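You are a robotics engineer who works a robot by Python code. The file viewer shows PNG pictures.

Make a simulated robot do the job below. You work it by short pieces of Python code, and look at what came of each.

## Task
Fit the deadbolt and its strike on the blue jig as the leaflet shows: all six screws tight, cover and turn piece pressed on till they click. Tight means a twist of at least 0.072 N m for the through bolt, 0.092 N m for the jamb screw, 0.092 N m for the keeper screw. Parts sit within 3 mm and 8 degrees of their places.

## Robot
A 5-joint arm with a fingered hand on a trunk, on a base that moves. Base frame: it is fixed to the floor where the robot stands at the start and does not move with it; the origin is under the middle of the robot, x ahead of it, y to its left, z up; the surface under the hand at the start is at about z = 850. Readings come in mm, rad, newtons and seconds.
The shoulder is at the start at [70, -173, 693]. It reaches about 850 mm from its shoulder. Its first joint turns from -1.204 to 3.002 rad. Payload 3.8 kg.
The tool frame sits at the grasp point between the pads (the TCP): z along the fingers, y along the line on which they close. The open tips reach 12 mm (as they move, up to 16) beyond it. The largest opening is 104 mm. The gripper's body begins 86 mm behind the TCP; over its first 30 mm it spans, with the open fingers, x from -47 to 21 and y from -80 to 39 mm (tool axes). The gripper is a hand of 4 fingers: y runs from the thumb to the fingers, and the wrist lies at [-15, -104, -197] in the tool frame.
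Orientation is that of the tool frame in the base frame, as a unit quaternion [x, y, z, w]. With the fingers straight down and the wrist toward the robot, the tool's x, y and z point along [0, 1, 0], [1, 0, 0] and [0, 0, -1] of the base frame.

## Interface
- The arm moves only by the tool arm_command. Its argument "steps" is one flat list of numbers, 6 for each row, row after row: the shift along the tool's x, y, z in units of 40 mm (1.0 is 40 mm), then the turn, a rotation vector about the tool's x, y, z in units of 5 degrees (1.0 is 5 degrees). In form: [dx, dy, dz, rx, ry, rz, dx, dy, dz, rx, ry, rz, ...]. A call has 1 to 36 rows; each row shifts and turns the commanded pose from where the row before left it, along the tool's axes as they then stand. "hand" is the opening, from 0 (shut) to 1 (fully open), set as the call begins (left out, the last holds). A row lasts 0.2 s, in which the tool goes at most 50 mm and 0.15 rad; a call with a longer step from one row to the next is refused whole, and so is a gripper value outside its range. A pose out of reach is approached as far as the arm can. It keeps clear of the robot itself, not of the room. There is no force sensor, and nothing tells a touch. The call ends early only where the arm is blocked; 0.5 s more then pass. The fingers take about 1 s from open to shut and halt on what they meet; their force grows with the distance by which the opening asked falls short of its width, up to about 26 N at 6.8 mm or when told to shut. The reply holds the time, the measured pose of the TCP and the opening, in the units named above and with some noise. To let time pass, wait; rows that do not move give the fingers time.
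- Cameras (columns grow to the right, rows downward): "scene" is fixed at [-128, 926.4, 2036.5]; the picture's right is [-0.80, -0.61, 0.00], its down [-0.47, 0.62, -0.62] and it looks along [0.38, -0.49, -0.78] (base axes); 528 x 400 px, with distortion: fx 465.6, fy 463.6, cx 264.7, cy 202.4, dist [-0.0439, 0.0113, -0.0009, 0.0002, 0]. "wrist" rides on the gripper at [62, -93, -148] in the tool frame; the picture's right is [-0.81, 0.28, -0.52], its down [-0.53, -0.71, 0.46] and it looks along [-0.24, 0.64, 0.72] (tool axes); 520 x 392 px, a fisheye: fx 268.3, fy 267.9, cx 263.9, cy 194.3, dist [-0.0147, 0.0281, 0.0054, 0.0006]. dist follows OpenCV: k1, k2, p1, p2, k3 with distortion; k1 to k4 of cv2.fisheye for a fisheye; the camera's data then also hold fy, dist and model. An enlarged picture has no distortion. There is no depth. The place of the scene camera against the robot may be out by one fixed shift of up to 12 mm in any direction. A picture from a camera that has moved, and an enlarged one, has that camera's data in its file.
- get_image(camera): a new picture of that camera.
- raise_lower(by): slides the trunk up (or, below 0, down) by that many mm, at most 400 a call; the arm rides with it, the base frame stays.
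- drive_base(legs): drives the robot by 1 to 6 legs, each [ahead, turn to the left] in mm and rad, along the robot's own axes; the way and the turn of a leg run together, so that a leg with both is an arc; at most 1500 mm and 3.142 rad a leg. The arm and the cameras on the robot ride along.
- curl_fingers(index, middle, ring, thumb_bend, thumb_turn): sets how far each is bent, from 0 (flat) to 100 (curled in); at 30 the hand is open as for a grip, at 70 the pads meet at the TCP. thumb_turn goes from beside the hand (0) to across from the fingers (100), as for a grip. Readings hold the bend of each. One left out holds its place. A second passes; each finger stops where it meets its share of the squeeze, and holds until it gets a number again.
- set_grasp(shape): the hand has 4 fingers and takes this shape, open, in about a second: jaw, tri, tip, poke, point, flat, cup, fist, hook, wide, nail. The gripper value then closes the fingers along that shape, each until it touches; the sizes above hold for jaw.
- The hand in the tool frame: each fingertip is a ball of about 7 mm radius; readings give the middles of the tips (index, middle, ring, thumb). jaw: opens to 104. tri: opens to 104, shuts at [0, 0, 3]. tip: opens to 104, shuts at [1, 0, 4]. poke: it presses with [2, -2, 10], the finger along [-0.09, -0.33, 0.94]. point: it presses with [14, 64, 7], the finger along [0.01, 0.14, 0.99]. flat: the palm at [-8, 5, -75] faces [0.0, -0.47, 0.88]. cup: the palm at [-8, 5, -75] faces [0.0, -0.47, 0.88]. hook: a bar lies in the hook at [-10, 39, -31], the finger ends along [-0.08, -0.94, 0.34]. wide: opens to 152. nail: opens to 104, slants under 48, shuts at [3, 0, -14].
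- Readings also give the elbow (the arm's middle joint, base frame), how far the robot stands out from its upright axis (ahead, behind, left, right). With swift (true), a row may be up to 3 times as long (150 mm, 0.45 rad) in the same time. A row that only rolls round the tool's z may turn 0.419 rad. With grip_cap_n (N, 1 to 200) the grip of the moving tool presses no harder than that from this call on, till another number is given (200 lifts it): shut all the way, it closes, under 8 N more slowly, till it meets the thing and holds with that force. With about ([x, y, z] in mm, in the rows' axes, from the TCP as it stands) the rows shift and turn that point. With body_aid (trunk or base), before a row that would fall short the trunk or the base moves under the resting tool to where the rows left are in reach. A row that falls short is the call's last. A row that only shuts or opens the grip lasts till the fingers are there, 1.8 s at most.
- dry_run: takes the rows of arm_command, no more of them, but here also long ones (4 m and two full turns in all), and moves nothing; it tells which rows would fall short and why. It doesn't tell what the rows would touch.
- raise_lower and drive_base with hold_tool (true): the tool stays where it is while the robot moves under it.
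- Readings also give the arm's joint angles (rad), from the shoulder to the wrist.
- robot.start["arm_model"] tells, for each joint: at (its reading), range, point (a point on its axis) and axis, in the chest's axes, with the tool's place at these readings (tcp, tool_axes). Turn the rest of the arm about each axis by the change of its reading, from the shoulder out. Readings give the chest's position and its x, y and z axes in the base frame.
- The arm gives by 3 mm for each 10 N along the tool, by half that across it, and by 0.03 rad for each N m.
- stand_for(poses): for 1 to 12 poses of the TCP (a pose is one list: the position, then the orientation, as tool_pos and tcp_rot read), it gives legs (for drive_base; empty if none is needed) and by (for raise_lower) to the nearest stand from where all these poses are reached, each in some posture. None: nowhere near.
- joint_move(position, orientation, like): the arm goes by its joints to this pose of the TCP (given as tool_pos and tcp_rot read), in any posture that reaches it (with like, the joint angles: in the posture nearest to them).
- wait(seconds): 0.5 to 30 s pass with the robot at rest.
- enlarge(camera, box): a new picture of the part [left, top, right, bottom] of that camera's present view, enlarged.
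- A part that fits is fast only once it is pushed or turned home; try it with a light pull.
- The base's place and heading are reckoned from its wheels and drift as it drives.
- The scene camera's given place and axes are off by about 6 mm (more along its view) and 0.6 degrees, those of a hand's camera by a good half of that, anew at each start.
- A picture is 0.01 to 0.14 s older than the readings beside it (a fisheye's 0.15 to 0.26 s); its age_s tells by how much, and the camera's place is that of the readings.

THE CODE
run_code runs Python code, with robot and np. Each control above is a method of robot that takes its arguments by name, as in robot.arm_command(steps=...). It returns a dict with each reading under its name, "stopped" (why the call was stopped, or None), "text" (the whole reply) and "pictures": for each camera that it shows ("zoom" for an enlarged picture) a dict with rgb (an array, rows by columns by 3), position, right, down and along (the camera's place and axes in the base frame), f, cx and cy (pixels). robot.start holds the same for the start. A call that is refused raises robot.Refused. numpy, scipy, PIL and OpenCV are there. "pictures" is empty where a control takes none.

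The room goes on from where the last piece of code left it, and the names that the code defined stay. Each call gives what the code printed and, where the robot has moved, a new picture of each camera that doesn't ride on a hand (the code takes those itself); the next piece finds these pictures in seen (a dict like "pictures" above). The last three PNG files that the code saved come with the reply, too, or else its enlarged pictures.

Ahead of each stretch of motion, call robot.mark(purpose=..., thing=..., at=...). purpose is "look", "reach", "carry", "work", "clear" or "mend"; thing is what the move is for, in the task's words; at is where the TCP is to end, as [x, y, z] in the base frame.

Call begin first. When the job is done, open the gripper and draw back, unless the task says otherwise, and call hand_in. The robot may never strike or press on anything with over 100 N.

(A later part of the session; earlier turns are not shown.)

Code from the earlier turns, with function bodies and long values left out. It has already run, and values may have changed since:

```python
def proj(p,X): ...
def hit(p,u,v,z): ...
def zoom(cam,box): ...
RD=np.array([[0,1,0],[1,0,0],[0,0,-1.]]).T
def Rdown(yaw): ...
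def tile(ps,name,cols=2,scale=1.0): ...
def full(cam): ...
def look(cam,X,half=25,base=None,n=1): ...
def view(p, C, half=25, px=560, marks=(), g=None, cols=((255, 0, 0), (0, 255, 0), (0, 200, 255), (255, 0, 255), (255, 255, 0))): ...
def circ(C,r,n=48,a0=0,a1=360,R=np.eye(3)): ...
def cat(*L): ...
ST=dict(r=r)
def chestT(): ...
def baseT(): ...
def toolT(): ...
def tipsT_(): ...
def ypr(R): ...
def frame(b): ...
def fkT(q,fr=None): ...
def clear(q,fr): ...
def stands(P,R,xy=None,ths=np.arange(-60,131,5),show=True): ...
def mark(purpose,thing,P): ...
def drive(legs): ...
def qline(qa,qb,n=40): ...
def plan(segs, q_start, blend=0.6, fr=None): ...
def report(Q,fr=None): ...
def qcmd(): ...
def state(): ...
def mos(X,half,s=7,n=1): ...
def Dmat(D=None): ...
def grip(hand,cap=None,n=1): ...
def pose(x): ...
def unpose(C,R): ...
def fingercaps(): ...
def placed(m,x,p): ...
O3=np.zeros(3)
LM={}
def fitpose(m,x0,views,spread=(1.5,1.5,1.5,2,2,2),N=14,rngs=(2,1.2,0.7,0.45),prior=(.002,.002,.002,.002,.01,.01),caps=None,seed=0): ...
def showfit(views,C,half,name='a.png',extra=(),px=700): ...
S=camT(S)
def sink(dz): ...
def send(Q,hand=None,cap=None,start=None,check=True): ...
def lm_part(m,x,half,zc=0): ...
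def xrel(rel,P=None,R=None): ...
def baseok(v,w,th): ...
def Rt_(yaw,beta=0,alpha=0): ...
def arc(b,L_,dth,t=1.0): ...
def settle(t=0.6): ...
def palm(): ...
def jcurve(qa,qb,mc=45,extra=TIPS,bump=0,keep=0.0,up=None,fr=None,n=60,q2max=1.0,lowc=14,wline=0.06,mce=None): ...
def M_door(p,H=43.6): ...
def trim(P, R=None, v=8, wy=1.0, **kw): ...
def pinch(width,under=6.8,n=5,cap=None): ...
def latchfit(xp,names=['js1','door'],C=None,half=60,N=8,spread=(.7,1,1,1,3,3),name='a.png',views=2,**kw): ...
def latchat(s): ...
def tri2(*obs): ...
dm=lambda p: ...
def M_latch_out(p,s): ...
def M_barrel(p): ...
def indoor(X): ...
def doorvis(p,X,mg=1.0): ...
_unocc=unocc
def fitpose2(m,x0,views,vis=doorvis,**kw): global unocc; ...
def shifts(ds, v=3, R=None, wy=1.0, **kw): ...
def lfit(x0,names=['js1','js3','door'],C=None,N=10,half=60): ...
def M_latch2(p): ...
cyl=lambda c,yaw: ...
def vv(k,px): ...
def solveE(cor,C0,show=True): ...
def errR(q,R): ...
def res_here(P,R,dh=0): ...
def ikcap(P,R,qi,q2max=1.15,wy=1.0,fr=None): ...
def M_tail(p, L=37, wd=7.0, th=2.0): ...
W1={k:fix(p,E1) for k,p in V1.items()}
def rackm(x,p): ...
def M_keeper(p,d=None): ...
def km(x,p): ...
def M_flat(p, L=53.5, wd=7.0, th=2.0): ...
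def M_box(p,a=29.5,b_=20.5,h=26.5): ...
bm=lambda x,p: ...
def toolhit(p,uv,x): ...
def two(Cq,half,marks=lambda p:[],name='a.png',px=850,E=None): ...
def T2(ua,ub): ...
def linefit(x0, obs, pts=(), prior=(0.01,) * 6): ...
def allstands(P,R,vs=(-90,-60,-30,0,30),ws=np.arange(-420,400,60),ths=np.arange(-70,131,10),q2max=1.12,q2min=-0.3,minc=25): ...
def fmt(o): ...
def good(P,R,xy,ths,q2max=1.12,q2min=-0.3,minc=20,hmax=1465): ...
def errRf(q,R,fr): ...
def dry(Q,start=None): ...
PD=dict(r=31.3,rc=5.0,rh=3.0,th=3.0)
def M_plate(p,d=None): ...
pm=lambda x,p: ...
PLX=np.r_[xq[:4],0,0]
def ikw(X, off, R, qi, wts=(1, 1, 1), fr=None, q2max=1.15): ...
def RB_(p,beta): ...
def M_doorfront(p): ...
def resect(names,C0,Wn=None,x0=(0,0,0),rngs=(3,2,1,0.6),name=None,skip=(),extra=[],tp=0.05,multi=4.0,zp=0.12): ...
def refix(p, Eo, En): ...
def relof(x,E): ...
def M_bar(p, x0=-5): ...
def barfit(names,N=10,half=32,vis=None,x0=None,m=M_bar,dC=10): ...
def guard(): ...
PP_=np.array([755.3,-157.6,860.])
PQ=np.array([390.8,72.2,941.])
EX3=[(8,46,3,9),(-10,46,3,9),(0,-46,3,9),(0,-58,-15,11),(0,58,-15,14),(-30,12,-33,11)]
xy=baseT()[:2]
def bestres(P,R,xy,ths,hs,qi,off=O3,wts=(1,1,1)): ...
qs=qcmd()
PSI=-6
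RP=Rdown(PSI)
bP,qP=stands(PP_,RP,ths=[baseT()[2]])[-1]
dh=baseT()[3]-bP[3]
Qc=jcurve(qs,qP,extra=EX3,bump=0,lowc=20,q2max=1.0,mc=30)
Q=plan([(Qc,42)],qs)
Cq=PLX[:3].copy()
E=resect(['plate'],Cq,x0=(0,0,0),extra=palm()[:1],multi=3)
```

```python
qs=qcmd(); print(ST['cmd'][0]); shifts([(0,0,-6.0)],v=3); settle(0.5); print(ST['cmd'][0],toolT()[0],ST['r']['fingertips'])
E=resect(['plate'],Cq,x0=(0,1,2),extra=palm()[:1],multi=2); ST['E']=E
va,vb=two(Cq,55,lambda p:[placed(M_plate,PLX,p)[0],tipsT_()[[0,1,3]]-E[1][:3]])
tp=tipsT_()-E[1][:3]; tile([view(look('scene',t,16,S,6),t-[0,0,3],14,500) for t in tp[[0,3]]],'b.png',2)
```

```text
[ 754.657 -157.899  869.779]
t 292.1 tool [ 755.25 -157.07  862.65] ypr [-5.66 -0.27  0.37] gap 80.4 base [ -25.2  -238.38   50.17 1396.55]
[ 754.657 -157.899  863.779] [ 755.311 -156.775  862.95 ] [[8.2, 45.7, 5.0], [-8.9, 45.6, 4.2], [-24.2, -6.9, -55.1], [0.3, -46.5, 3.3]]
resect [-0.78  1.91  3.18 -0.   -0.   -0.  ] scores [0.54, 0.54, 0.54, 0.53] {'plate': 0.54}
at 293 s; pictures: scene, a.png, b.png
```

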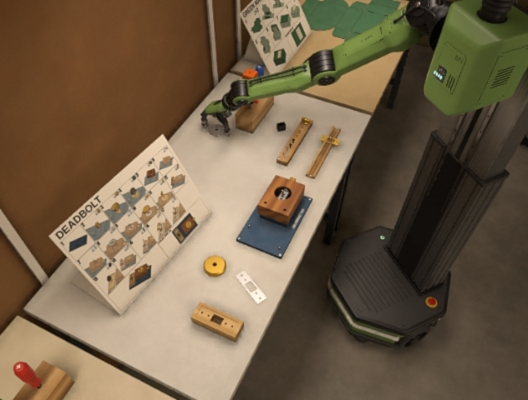

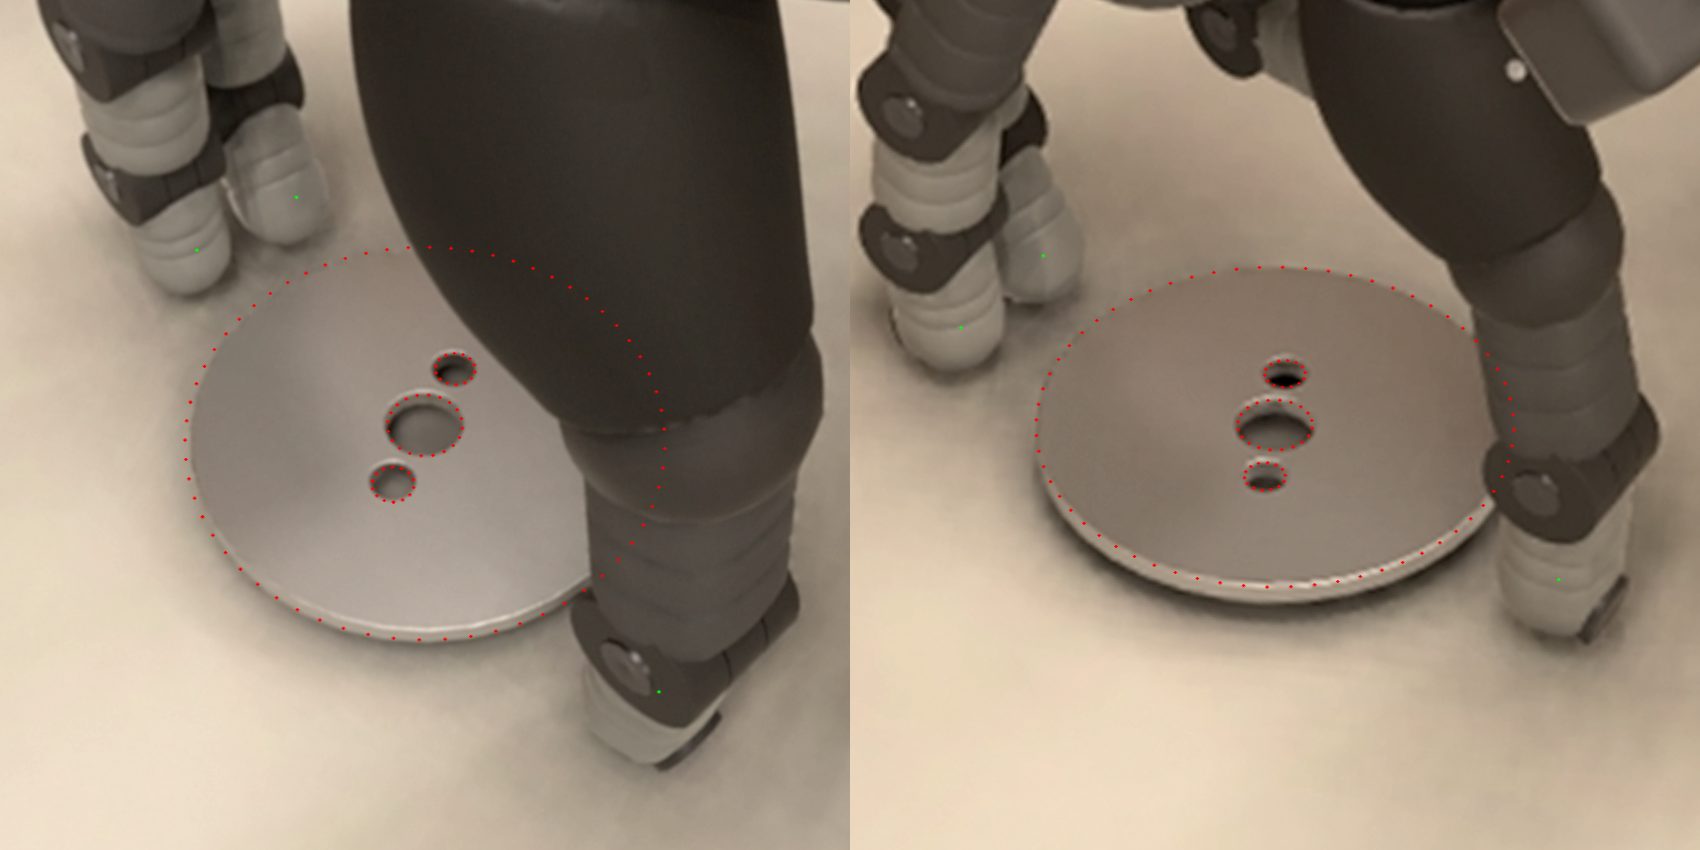

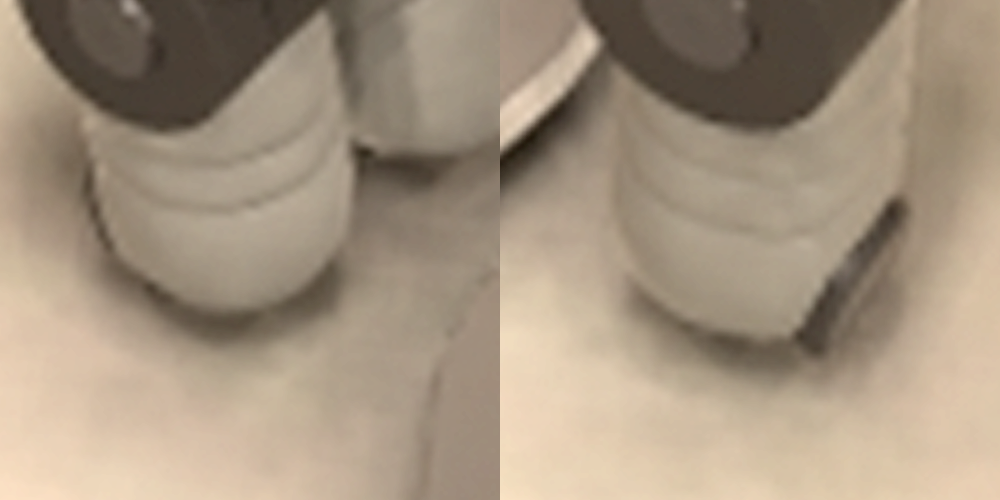

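```python
shifts([(0,0,-2.5)],v=3); settle(0.5); print(ST['cmd'][0],toolT()[0],ST['r']['fingertips'])
pinch(60.8,5.0,n=1); settle(0.5); print(toolT()[0],ST['r']['fingertips'])
va,vb=two(Cq,55,lambda p:[placed(M_plate,PLX,p)[0]],name='b.png')
```

```text
t 293.3 tool [ 755.96 -157.62  862.85] ypr [-5.66 -0.18  0.44] gap 80.1 base [ -25.71 -238.38   50.17 1396.65]
[ 754.657 -157.899  861.279] [ 755.724 -157.775  862.75 ] [[8.2, 45.7, 5.0], [-8.9, 45.6, 4.2], [-24.2, -6.9, -55.1], [0.3, -46.5, 3.3]]
t 295.1 tool [ 756.04 -157.74  862.95] ypr [-5.66 -0.25  0.53] gap 54.1 base [ -25.87 -238.66   50.16 1396.65]
[[9.0, 34.9, 4.5], [-9.0, 34.9, 4.2], [-25.1, -7.3, -61.1], [-1.4, -36.1, 3.0]] [49.0, 49.0, 99.0, 50.0, 100.0]
[ 755.998 -157.421  863.05 ] [[9.0, 34.9, 4.5], [-9.0, 34.9, 4.2], [-24.9, -5.6, -62.4], [0.3, -36.9, 2.9]]
at 296 s; pictures: scene, b.png
```

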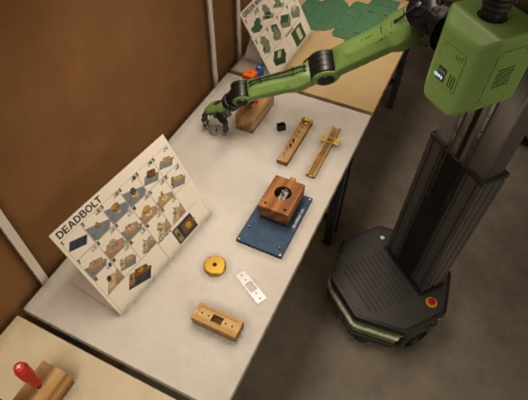

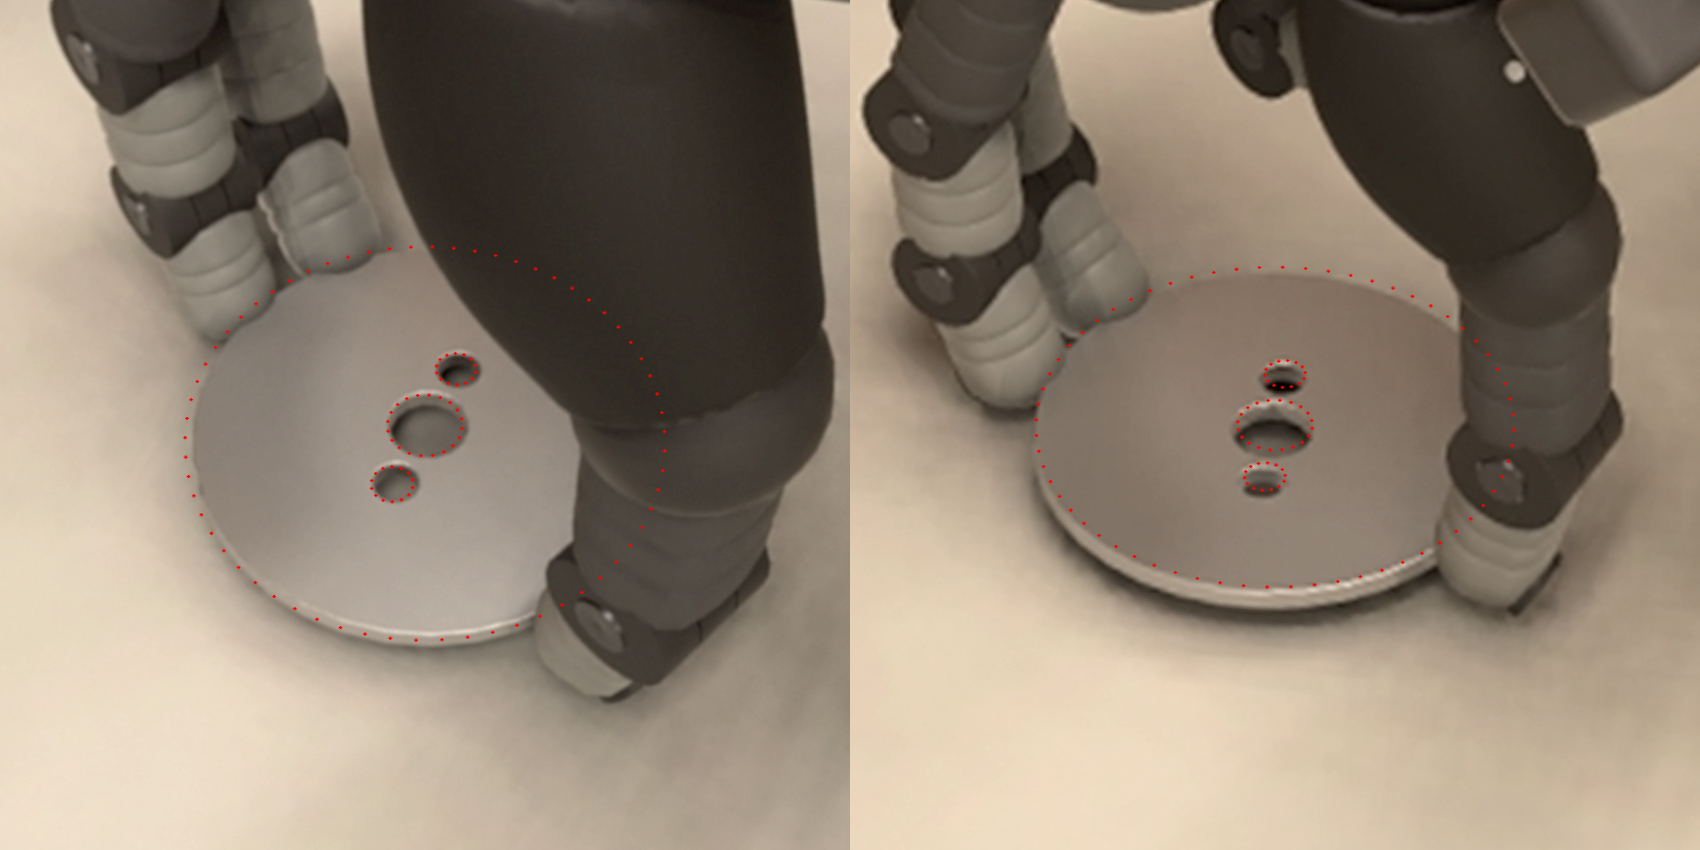

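```python
def toolcam(p):
    # a wrist picture with its camera expressed in the tool frame (free of the arm's reading noise)
    raw=p['raw']; A,t=Dmat(); r=ST['r']; return p
def relfit(m,rel0,half,n=3,name=None,**kw):
    P,R=toolT(); x0=xrel(rel0); a=look('wrist',x0[:3],half*1.3,None,n); x=fitpose(m,x0,[a],**kw)
    if name: showfit([a],x0[:3],half,name,px=700)
    C,Rw=pose(x); return (R.T@(C-P),R.T@Rw),a
def relshow(rl): print('rel',rl[0].round(2),unpose(O3,RD@rl[1])[3:].round(2))
P,R=toolT(); C,Rw=pose(PLX); rel0=(R.T@(C+E[1][:3]-P),R.T@Rw)
KW=dict(spread=(.5,.5,.8,.5,1,1),N=5,rngs=(1.2,.7,.45))
r0,a0=relfit(M_plate,rel0,40,**KW); relshow(r0)
uv=proj(full('wrist'),xrel(r0)[:3])[0]; BOX=[uv[0]-60,uv[1]-60,uv[0]+60,uv[1]+60]
def snap(): return np.mean([zoom('wrist',BOX)['rgb'].astype(np.float32) for i in range(3)],0)
s0=snap(); mark('carry','mounting plate',PQ); sink(-13); settle(0.5); s1=snap(); print(ST['r']['fingertips'])
r1,a1=relfit(M_plate,r0,40,**KW); relshow(r1)
settle(1.5); s2=snap(); r2,a2=relfit(M_plate,r1,40,**KW); relshow(r2); print(ST['r']['fingertips'])
g=lambda s:s.mean(2); tile([s0.astype(np.uint8),s1.astype(np.uint8),np.stack([g(s1),g(s2),g(s2)],-1).astype(np.uint8)],'a.png',3)
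```

```text
score 0.546 [ 749.7  -152.21  869.85  115.86    5.47   -0.18]
  score 0.535 [ 750.81 -153.23  867.71  115.58    4.34   -1.09]
  score 0.526 [ 750.39 -152.78  868.58  115.34    5.41   -1.76]
rel [ 4.62 -6.79 -6.75] [121.5    4.97   0.23]
t 296.5 tool [ 754.88 -155.87  875.05] ypr [-5.66 -0.18  0.44] gap 53.5 base [ -24.4  -238.95   50.18 1408.85]
[[7.5, 34.9, 4.3], [-8.7, 34.9, 3.7], [-25.4, -6.9, -55.6], [0.0, -36.2, 2.5]]
  score 0.197 [ 749.07 -151.21  876.33  111.06   -0.84   -0.84]
  score 0.173 [ 747.25 -149.77  880.01  107.14    1.68    0.63]
  score 0.163 [ 745.85 -148.17  884.43  107.44    2.52    2.97]
rel [ 4.19 -5.24 -2.23] [116.71  -1.17  -1.14]
  score 0.235 [ 750.07 -152.39  872.65  118.87   -1.83   -6.23]
  score 0.207 [ 748.22 -151.55  875.84  115.69   -1.7    -2.87]
  score 0.198 [ 748.84 -151.38  876.47  111.04   -1.26   -1.16]
rel [ 3.09 -4.2   1.44] [124.56  -1.62  -6.61]
[[7.5, 34.9, 4.3], [-8.7, 34.9, 3.7], [-25.4, -6.9, -55.6], [0.0, -36.2, 2.5]]
at 298 s; pictures: scene, a.png
```

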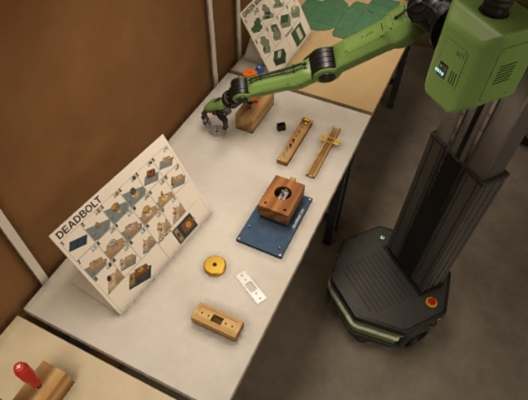

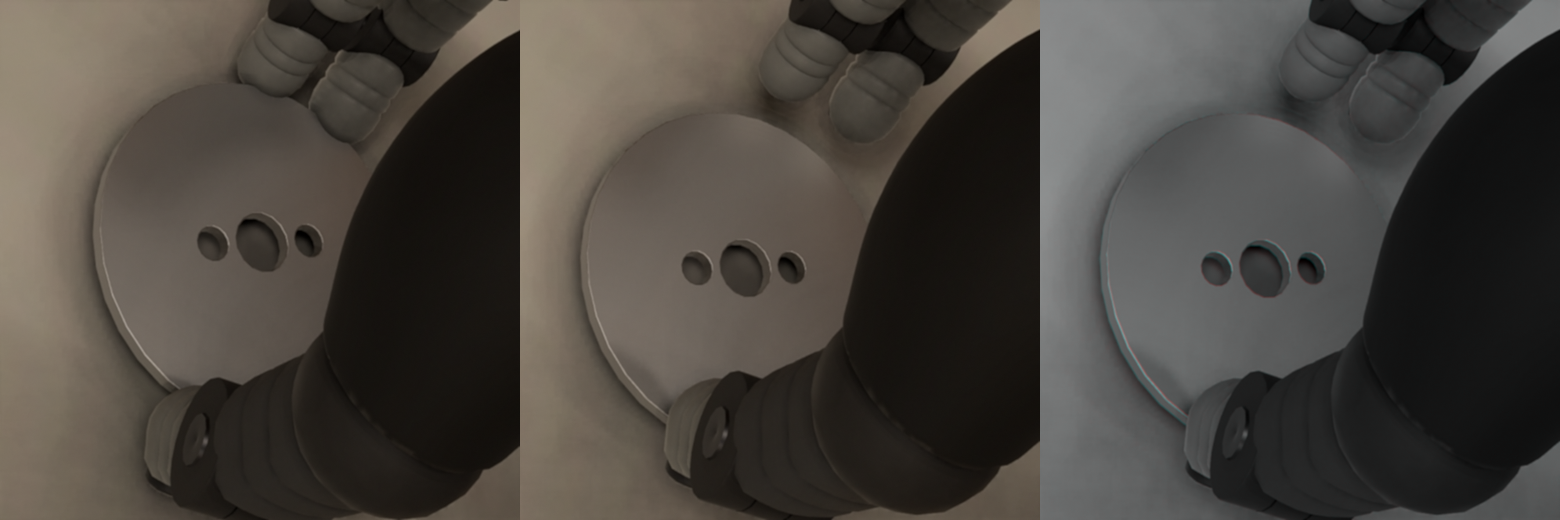

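```python
mark('mend','mounting plate',PP_); qs=qcmd(); Pc,Rc0=ST['cmd']; print(Pc,ypr(Rc0))
send(np.array([qs]),hand=74/104); sink(13); settle(0.5); print(ST['cmd'][0],toolT()[0])
grip(51.5/104,n=1); settle(0.5); s0=snap(); print(ST['r']['fingertips'])
mark('carry','mounting plate',PQ); sink(-13); settle(0.5); s1=snap(); print(ST['r']['fingertips'])
settle(1.5); s2=snap(); print(ST['r']['fingertips'])
tile([s0.astype(np.uint8),s1.astype(np.uint8),np.stack([g(s1),g(s2),g(s2)],-1).astype(np.uint8)],'b.png',3)
va,vb=two(Cq+[0,0,11],55)
```

```text
[ 754.552 -157.536  874.141] [-5.721 -0.275  0.423]
t 299.1 tool [ 753.96 -155.89  873.95] ypr [-5.66 -0.18  0.44] gap 74.1 base [ -24.6  -238.91   50.17 1408.85]
t 299.7 tool [ 755.19 -156.34  862.15] ypr [-5.66 -0.09  0.5 ] gap 74.2 base [ -24.71 -238.99   50.17 1399.75]
[ 754.552 -157.536  861.141] [ 754.291 -157.286  862.45 ]
t 301.3 tool [ 753.84 -158.01  862.95] ypr [-5.57 -0.25  0.53] gap 50.7 base [ -25.38 -239.27   50.16 1398.25]
[[9.3, 35.0, 4.8], [-9.3, 34.5, 3.8], [-25.0, -6.7, -61.1], [-1.1, -32.5, 2.7]] [48.0, 49.0, 99.0, 52.0, 100.0]
[[8.2, 35.8, 4.0], [-9.3, 34.5, 3.8], [-25.5, -4.5, -64.5], [-0.1, -35.6, 2.5]]
t 302.8 tool [ 754.31 -158.21  873.85] ypr [-5.57 -0.18  0.44] gap 46.3 base [ -25.5  -239.34   50.18 1411.85]
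[[8.9, 33.0, 4.0], [-8.9, 31.9, 3.6], [-24.8, -5.5, -58.1], [-0.1, -32.9, 3.2]]
[[8.9, 33.0, 4.0], [-8.5, 33.1, 3.6], [-25.3, -7.2, -55.9], [-0.9, -34.0, 2.9]]
at 305 s; pictures: scene, b.png, a.png
```

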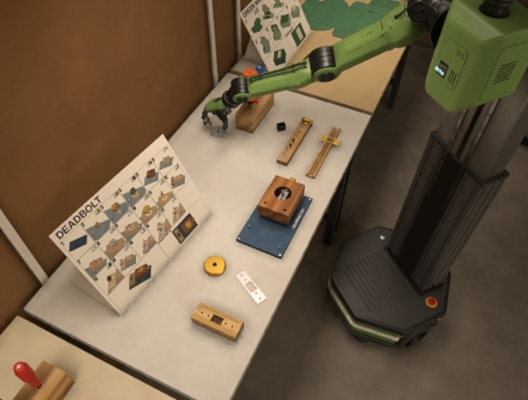

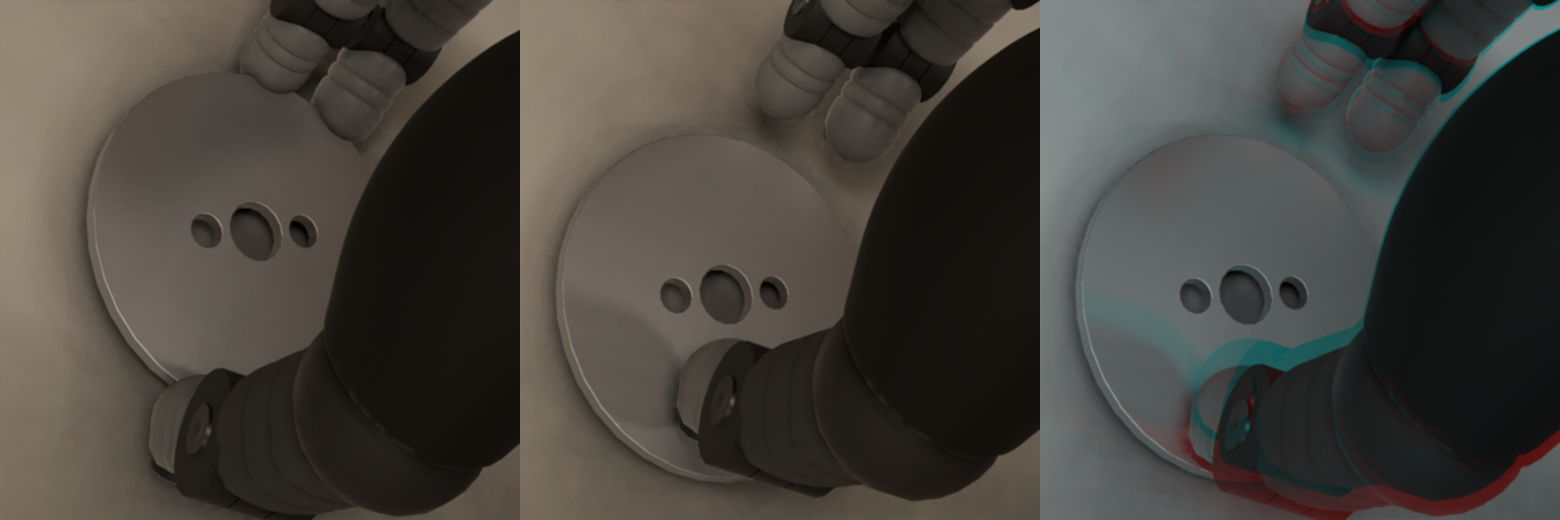

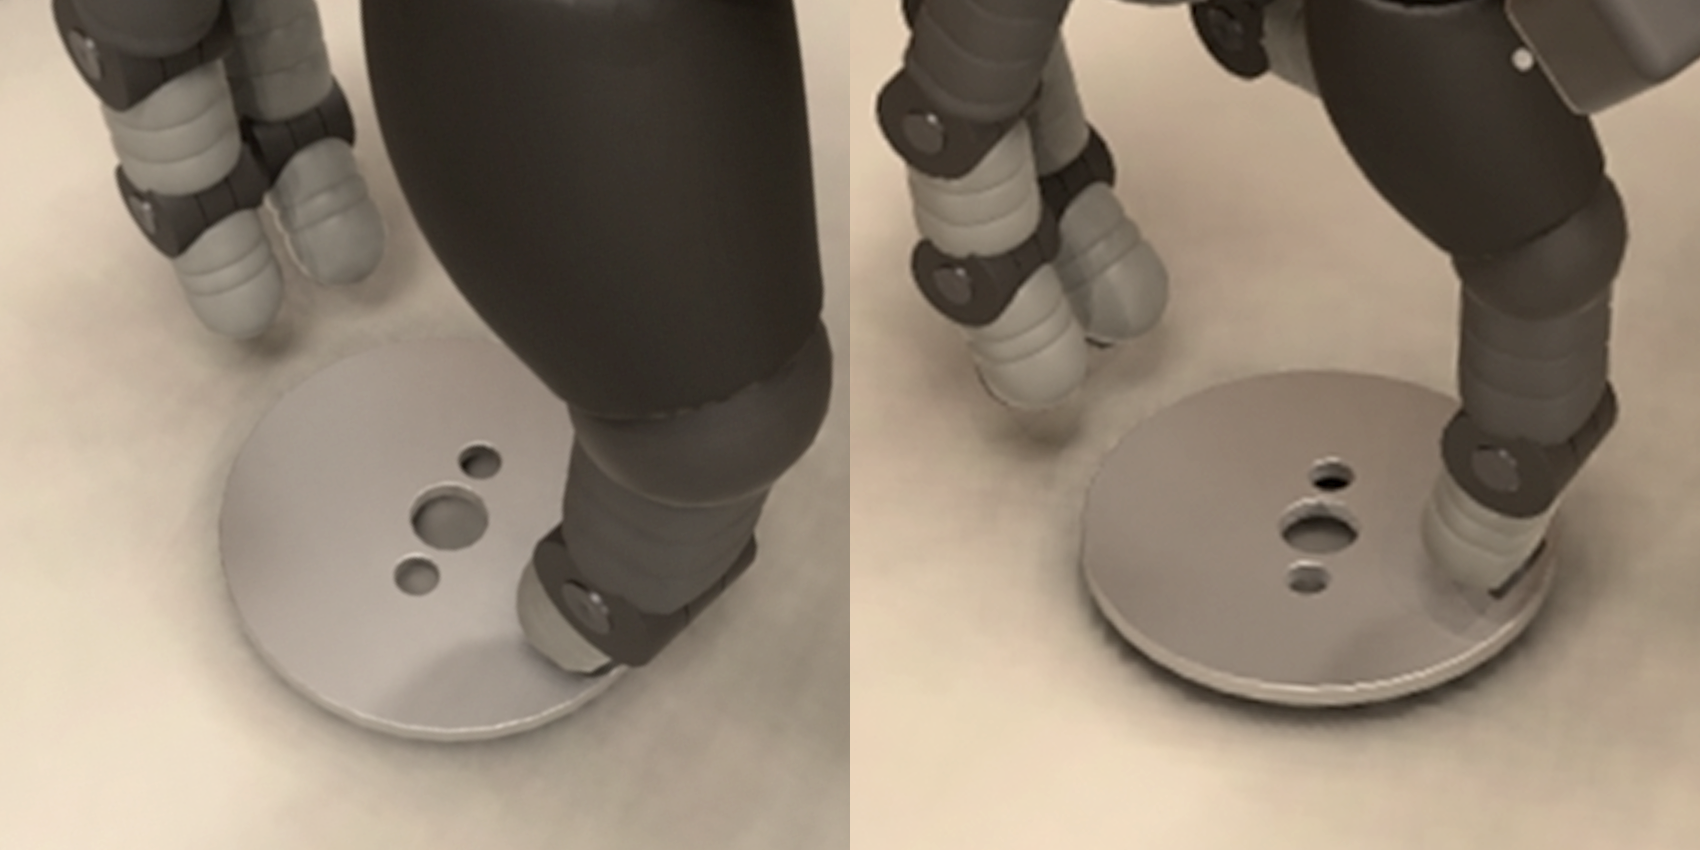

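```python
b=mos(PLX[:3]+[-7,0,0],45,8,3)
c0=hit(vb,469,528,858.3); h1=hit(vb,458,577,858.3); h2=hit(vb,482,473,858.3); y0=np.degrees(np.arctan2(*(h1-h2)[1::-1])); print(c0,y0)
def vismask(p,X): return np.ones(len(X),bool)
xq=fitpose(M_plate,np.r_[c0,y0,0,0],[b],spread=(.5,.5,0,1,0,0),N=5,rngs=(1,.6,.4),prior=(.01,.01,30,.01,30,30)); PLX=xq.copy(); LM['plate']=lm_part(M_plate,PLX,36)
a=look('wrist',PLX[:3],55,None,4)
# plate seen by the wrist camera, with the outer edge told apart from the top's chamfer line
def M_plate2(p,d=None):
    d=d or PD; az=np.degrees(np.arctan2(p['position'][1],p['position'][0]))
    return cat(circ([0,0,-0.1],30.9,40,az+100,az+260),circ([0,0,-2.8],31.0,40,az-70,az+70),circ([0,0,-0.2],4.95,20),circ([10,0,-0.2],2.7,14),circ([-10,0,-0.2],2.7,14))
def pm2(x,p):
    az=np.degrees(np.arctan2(*(p['position']-PLX[:3])[1::-1])); C=np.array([x[0],x[1],858.3])
    X,Tn=cat(circ(C,x[2],40,az+105,az+255),circ(C-[0,0,x[3]],x[2],40,az-60,az+60)); k=_unocc(p,X,fingercaps()); return X[KM],Tn[KM]
az=np.degrees(np.arctan2(*(b['position']-PLX[:3])[1::-1])); KM=_unocc(b,cat(circ(PLX[:3],31,40,az+105,az+255),circ(PLX[:3],31,40,az-60,az+60))[0],fingercaps())
tile([view(b,PLX[:3],40,800,marks=[placed(M_plate2,PLX,b)[0]]),view(W1['plate'],[755.3,-157.6,858.3],40,800,marks=[placed(M_plate2,[755.32,-157.64,858.28,115,0,0],W1['plate'])[0],circ([755.32,-157.64,850],26.4)[0]])],'a.png',2)
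```

```text
[ 746.257 -154.135  858.3  ] 113.52382766668462
  score 0.566 [ 746.26 -154.11  858.3   114.12   -0.     -0.  ]
  score 0.560 [ 746.35 -154.1   858.3   113.16   -0.     -0.  ]
  score 0.555 [ 746.36 -154.15  858.3   113.12   -0.     -0.  ]
at 305 s; pictures: a.png
```

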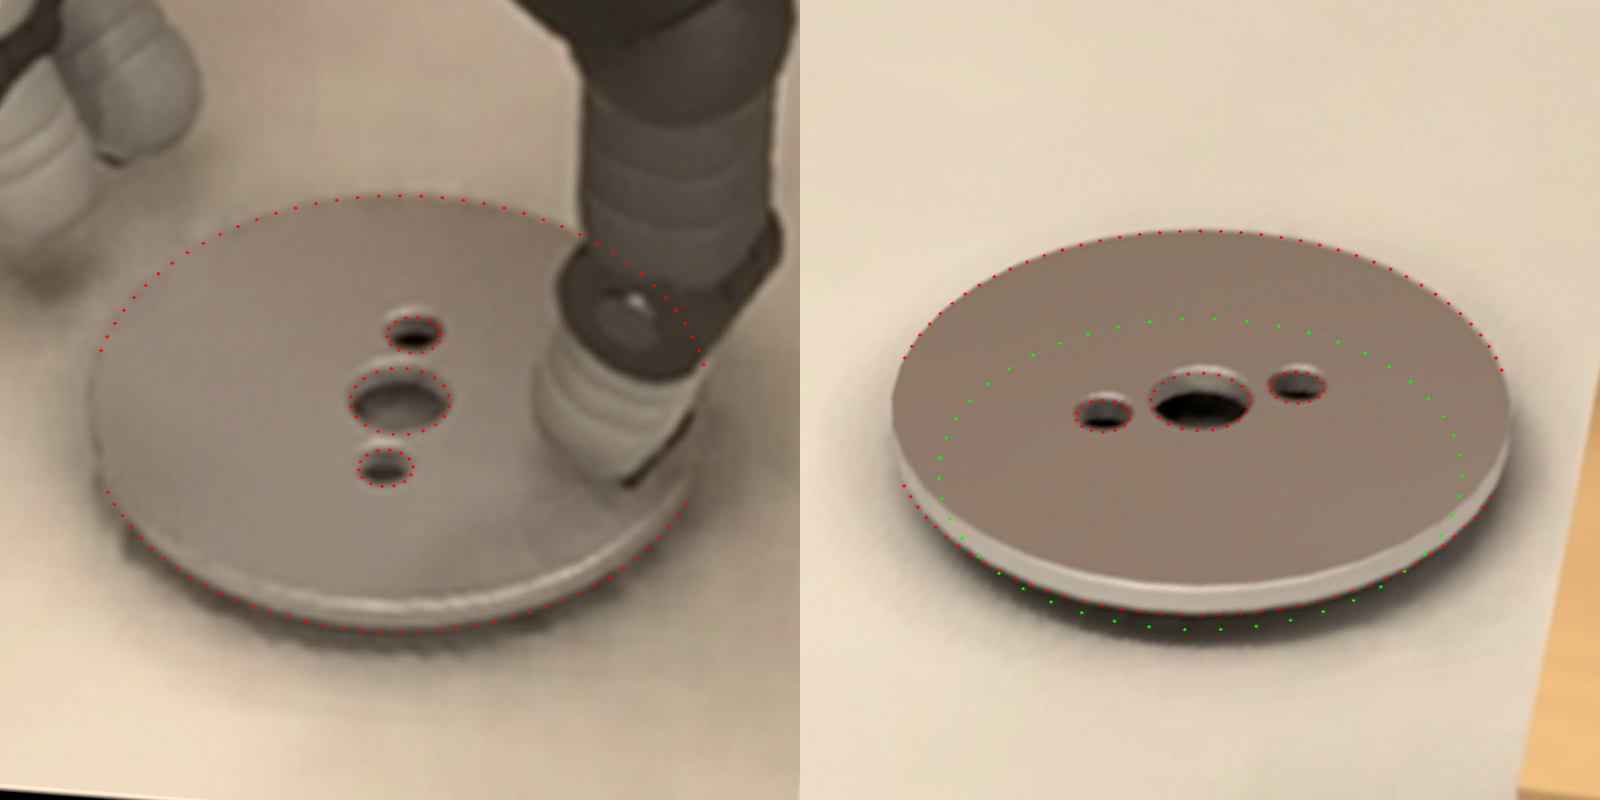

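```python
E=resect(['plate'],PLX[:3],x0=(0,1,2),extra=palm()[:1],multi=3); ST['E']=E
LM['plate']=lm_part(M_plate2,PLX,36); E=resect(['plate'],PLX[:3],x0=(0,1,2),extra=palm()[:1],multi=3); ST['E']=E
qs=qcmd(); Pc,Rc0=ST['cmd']; Pm,Rm=toolT()
RP=Rt_(-6,0,-2.3); ctr=np.array([0.3,-0.2,0])   # plate centre in the tool frame
# where the reading frame sees the plate, along the wrist ray at its believed height
Xr=PLX[:3]+E[1][:3]; tgt=np.r_[(Xr-RP@ctr)[:2]+(Pc-Pm)[:2]*0.5,859.8]; print(tgt,Pc,Pm); stands(tgt,RP,ths=[baseT()[2]]); print(baseT())
q1=ikw(np.r_[tgt[:2],872],O3,RP,qs,(2,2,0.5)); q2=ikw(tgt,O3,RP,q1,(2,2,0.5)); print(errR(q2,RP))
```

```text
resect [-0.08  0.93  4.02 -0.   -0.   -0.04] scores [0.54, 0.54, 0.54, 0.54] {'plate': 0.54}
resect [ 1.85 -0.72  0.61 -0.    0.01  0.01] scores [0.54, 0.54, 0.54, 0.54] {'plate': 0.54}
[ 748.579 -155.414  859.8  ] [ 754.418 -157.627  874.351] [ 753.821 -157.09   874.55 ]
th  50.2 h  1358 q [ 0.48  0.55  0.88 -0.92  0.83] sens [-0.01 -0.11  0.07] (26, 'drv') los 33
[ -25.478 -239.247   50.169 1411.85 ]
[0.43 0.29 4.86]
at 305 s; pictures: scene, 2329_zoom.png, 2331_zoom.png, 2332_zoom.png
```

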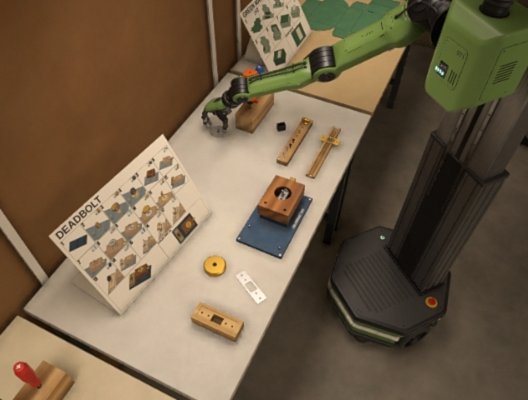

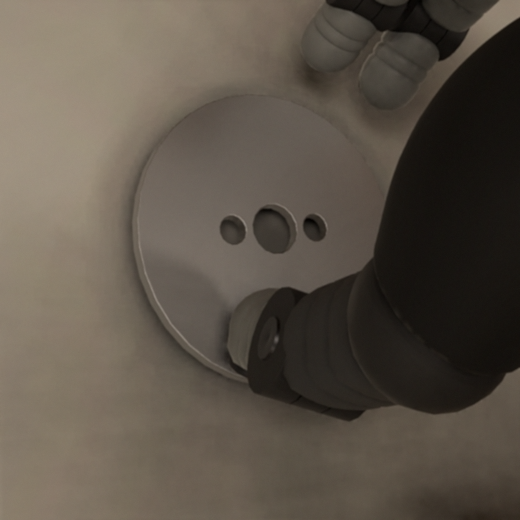

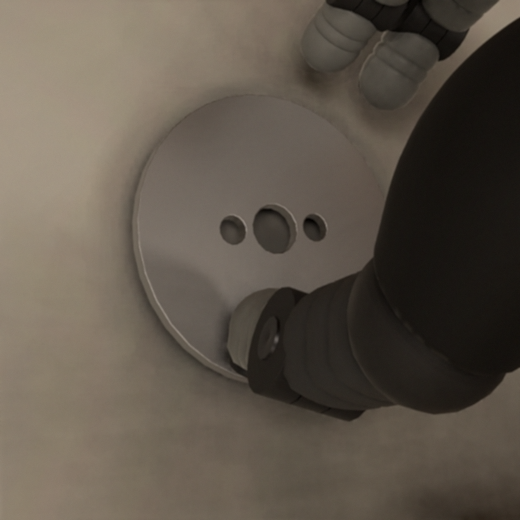

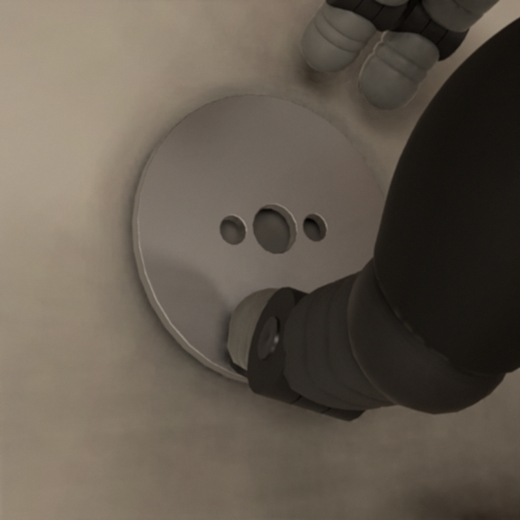

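```python
mark('mend','mounting plate',tgt); print(clear(q2,chestT()))
Q=np.vstack([[qs],plan([(qline(qs,q1,8),6),(qline(q1,q2,8),4)],qs)]); send(Q,hand=66/104,cap=200); settle(0.5); print(ST['cmd'][0],toolT()[0],ST['r']['fingertips'])
va,vb=two(PLX[:3],55,lambda p:[placed(M_plate,PLX,p)[0]],name='a.png')
tp=tipsT_()-E[1][:3]; tile([view(look('scene',t,16,S,6),t-[0,0,3],14,500) for t in tp[[0,3]]],'b.png',2)
```

```text
(15, 'drv')
t 307.4 tool [ 749.25 -153.43  863.45] ypr [-1.11  1.91  0.36] gap 64.7 base [ -26.81 -238.27   50.17 1410.75]
[ 748.579 -155.415  859.8  ] [ 750.6   -152.779  862.95 ] [[9.1, 39.8, 4.5], [-9.5, 40.2, 3.8], [-25.3, -7.2, -55.9], [-1.2, -42.3, 3.6]]
at 308 s; pictures: scene, a.png, b.png
```

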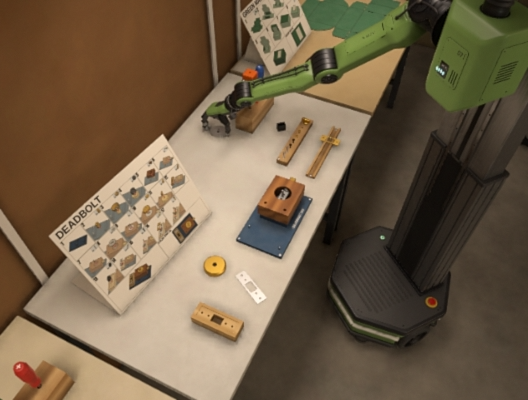

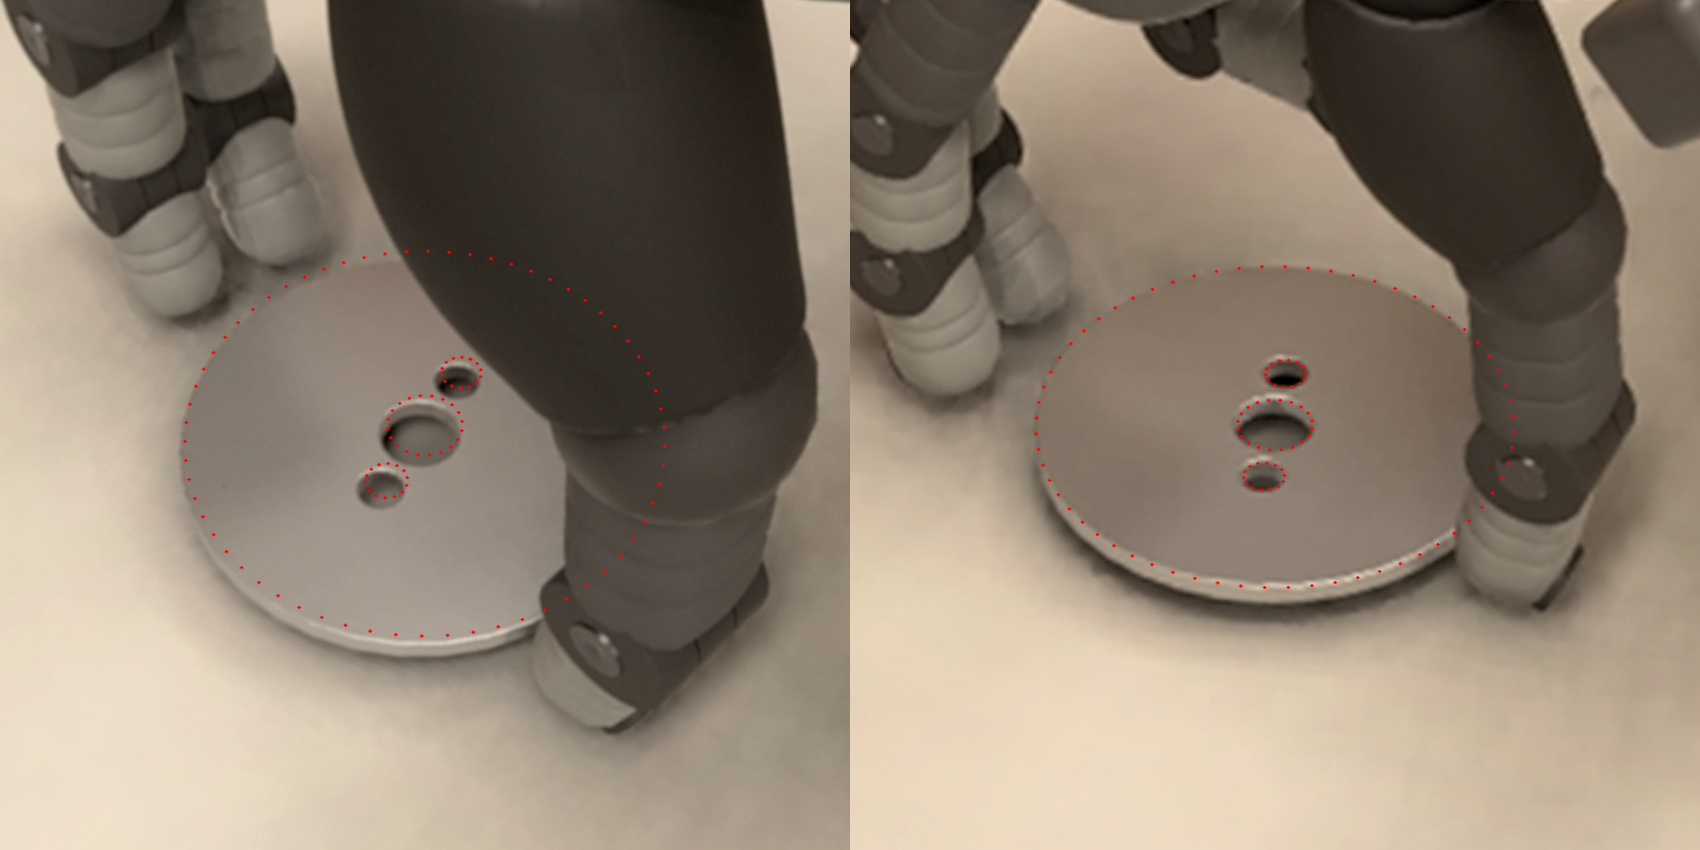

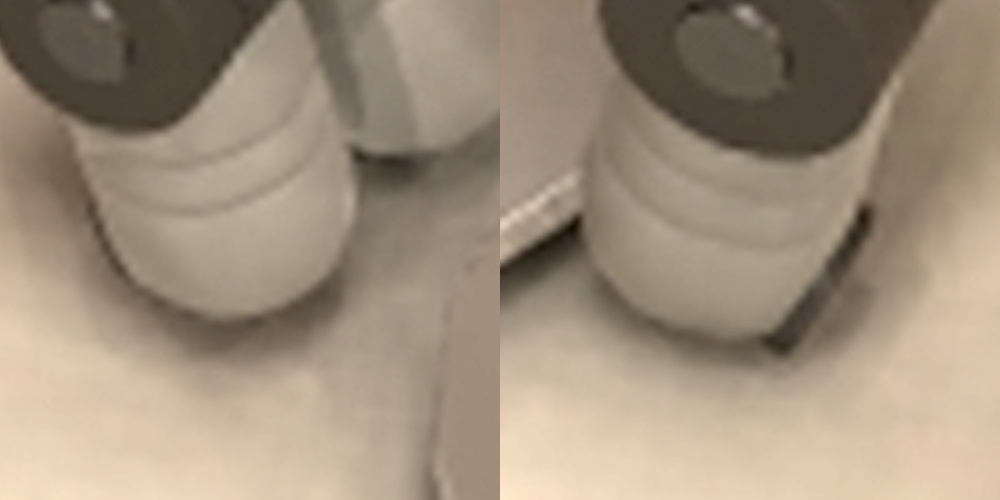

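```python
state(); print(ST['r']['fingertips'],ST['r']['bend']); print(ST['cmd'][0], ypr(ST['cmd'][1]))
print(PLX, 'BOX' in globals())
vs=two(np.array([746.3,-154.1,860.]),55,lambda p:[],'a.png',px=800)
p=full('wrist'); from PIL import Image
Image.fromarray(p['rgb']).resize((1040,784)).save('b.png')
```

```text
t 307.9 tool [ 750.6  -152.78  862.95] ypr [-1.11  1.66  0.31] gap 67.3 base [ -26.93 -238.35   50.16 1410.65]
[[9.1, 39.8, 4.5], [-9.5, 40.2, 3.8], [-25.3, -7.2, -55.9], [-1.2, -42.3, 3.6]] [45.0, 45.0, 95.0, 43.0, 100.0]
[ 748.579 -155.415  859.8  ] [-1.146  1.99   0.373]
[ 746.263 -154.108  858.3    114.121   -0.      -0.   ] True
at 308 s; pictures: a.png, b.png
```

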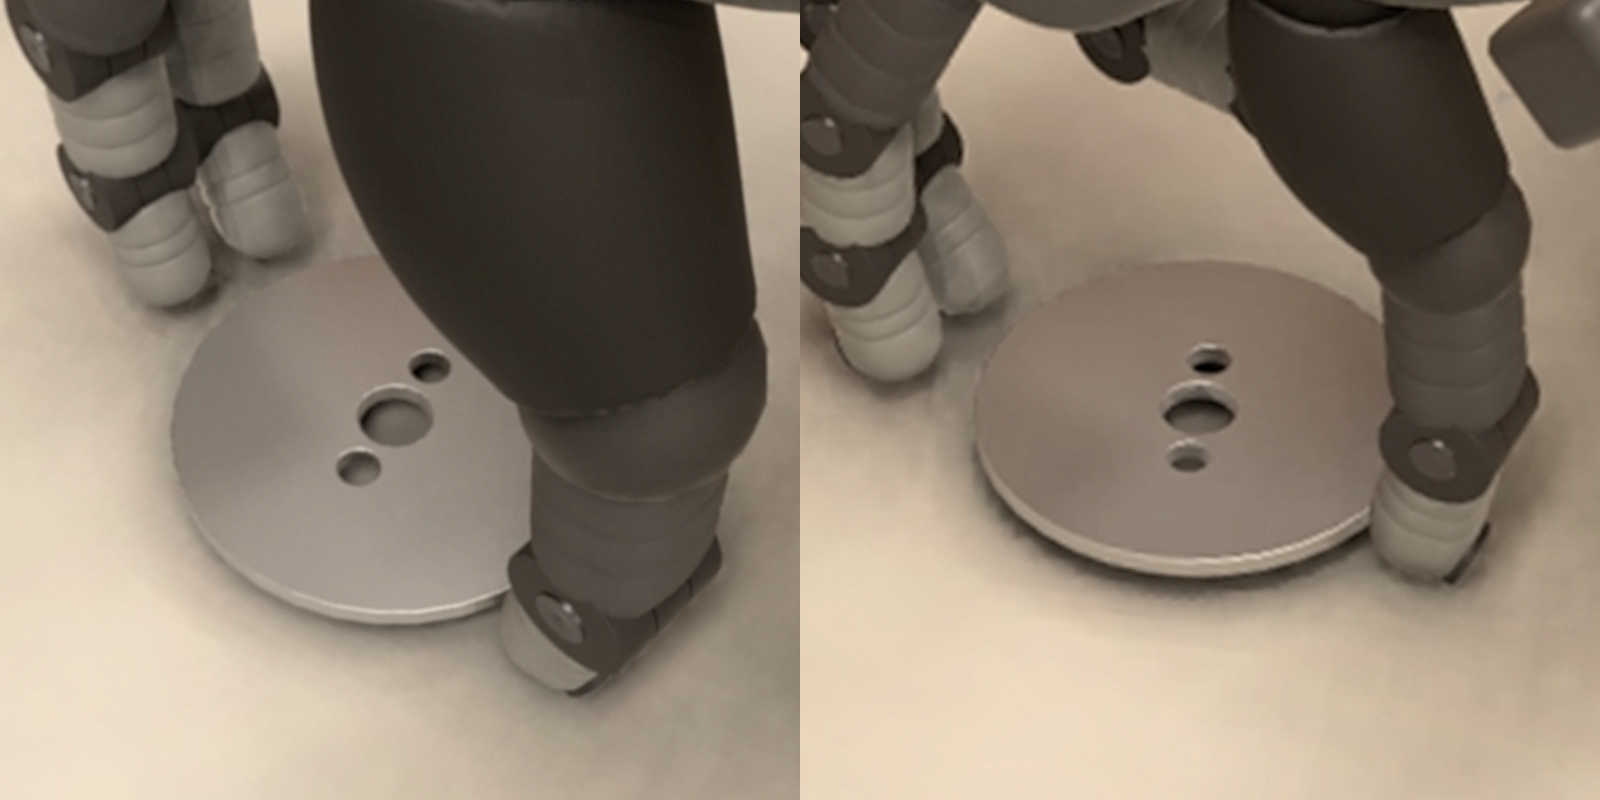

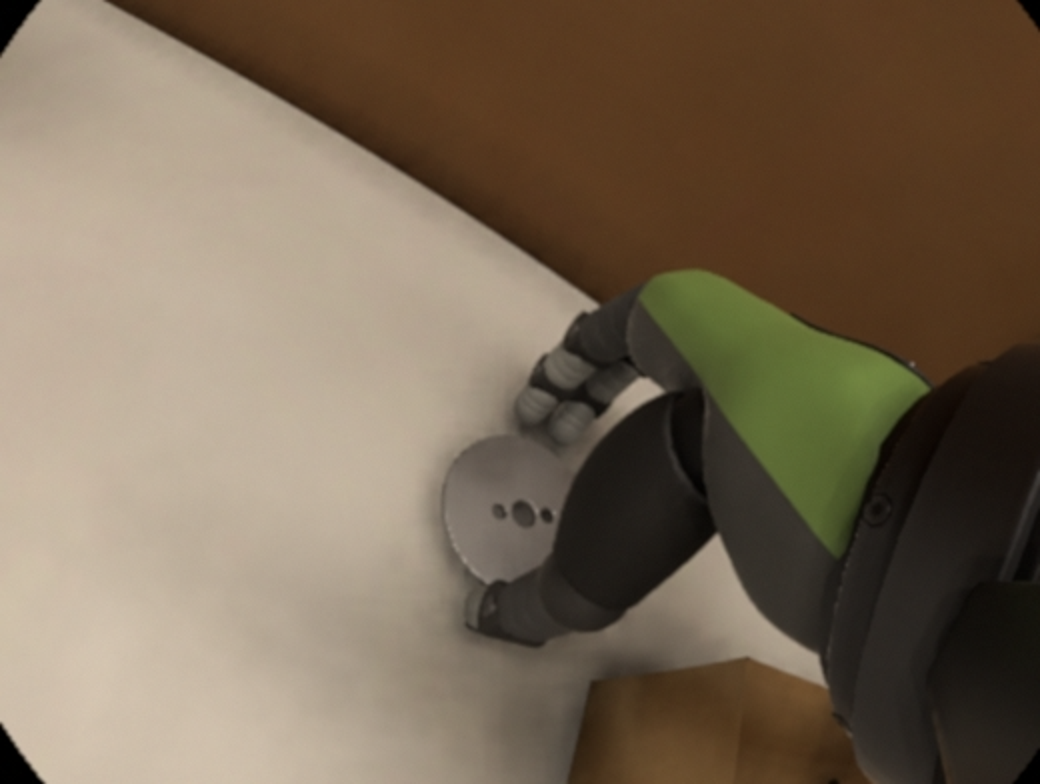

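```python
mark('reach','mounting plate',[748.6,-155.4,862.])
r=grip(53/104,cap=6,n=3)
vs=two(np.array([746.3,-154.1,860.]),55,lambda p:[],'a.png',px=800)
```

```text
t 309.4 tool [ 747.75 -151.7   863.15] ypr [-1.02  1.74  0.22] gap 54.9 base [ -26.46 -239.05   50.18 1411.35]
[[9.4, 31.0, 4.2], [-8.8, 33.3, 4.5], [-24.4, -6.4, -58.6], [-2.2, -39.6, 3.0]] [52.0, 50.0, 97.0, 47.0, 100.0]
at 309 s; pictures: scene, a.png
```

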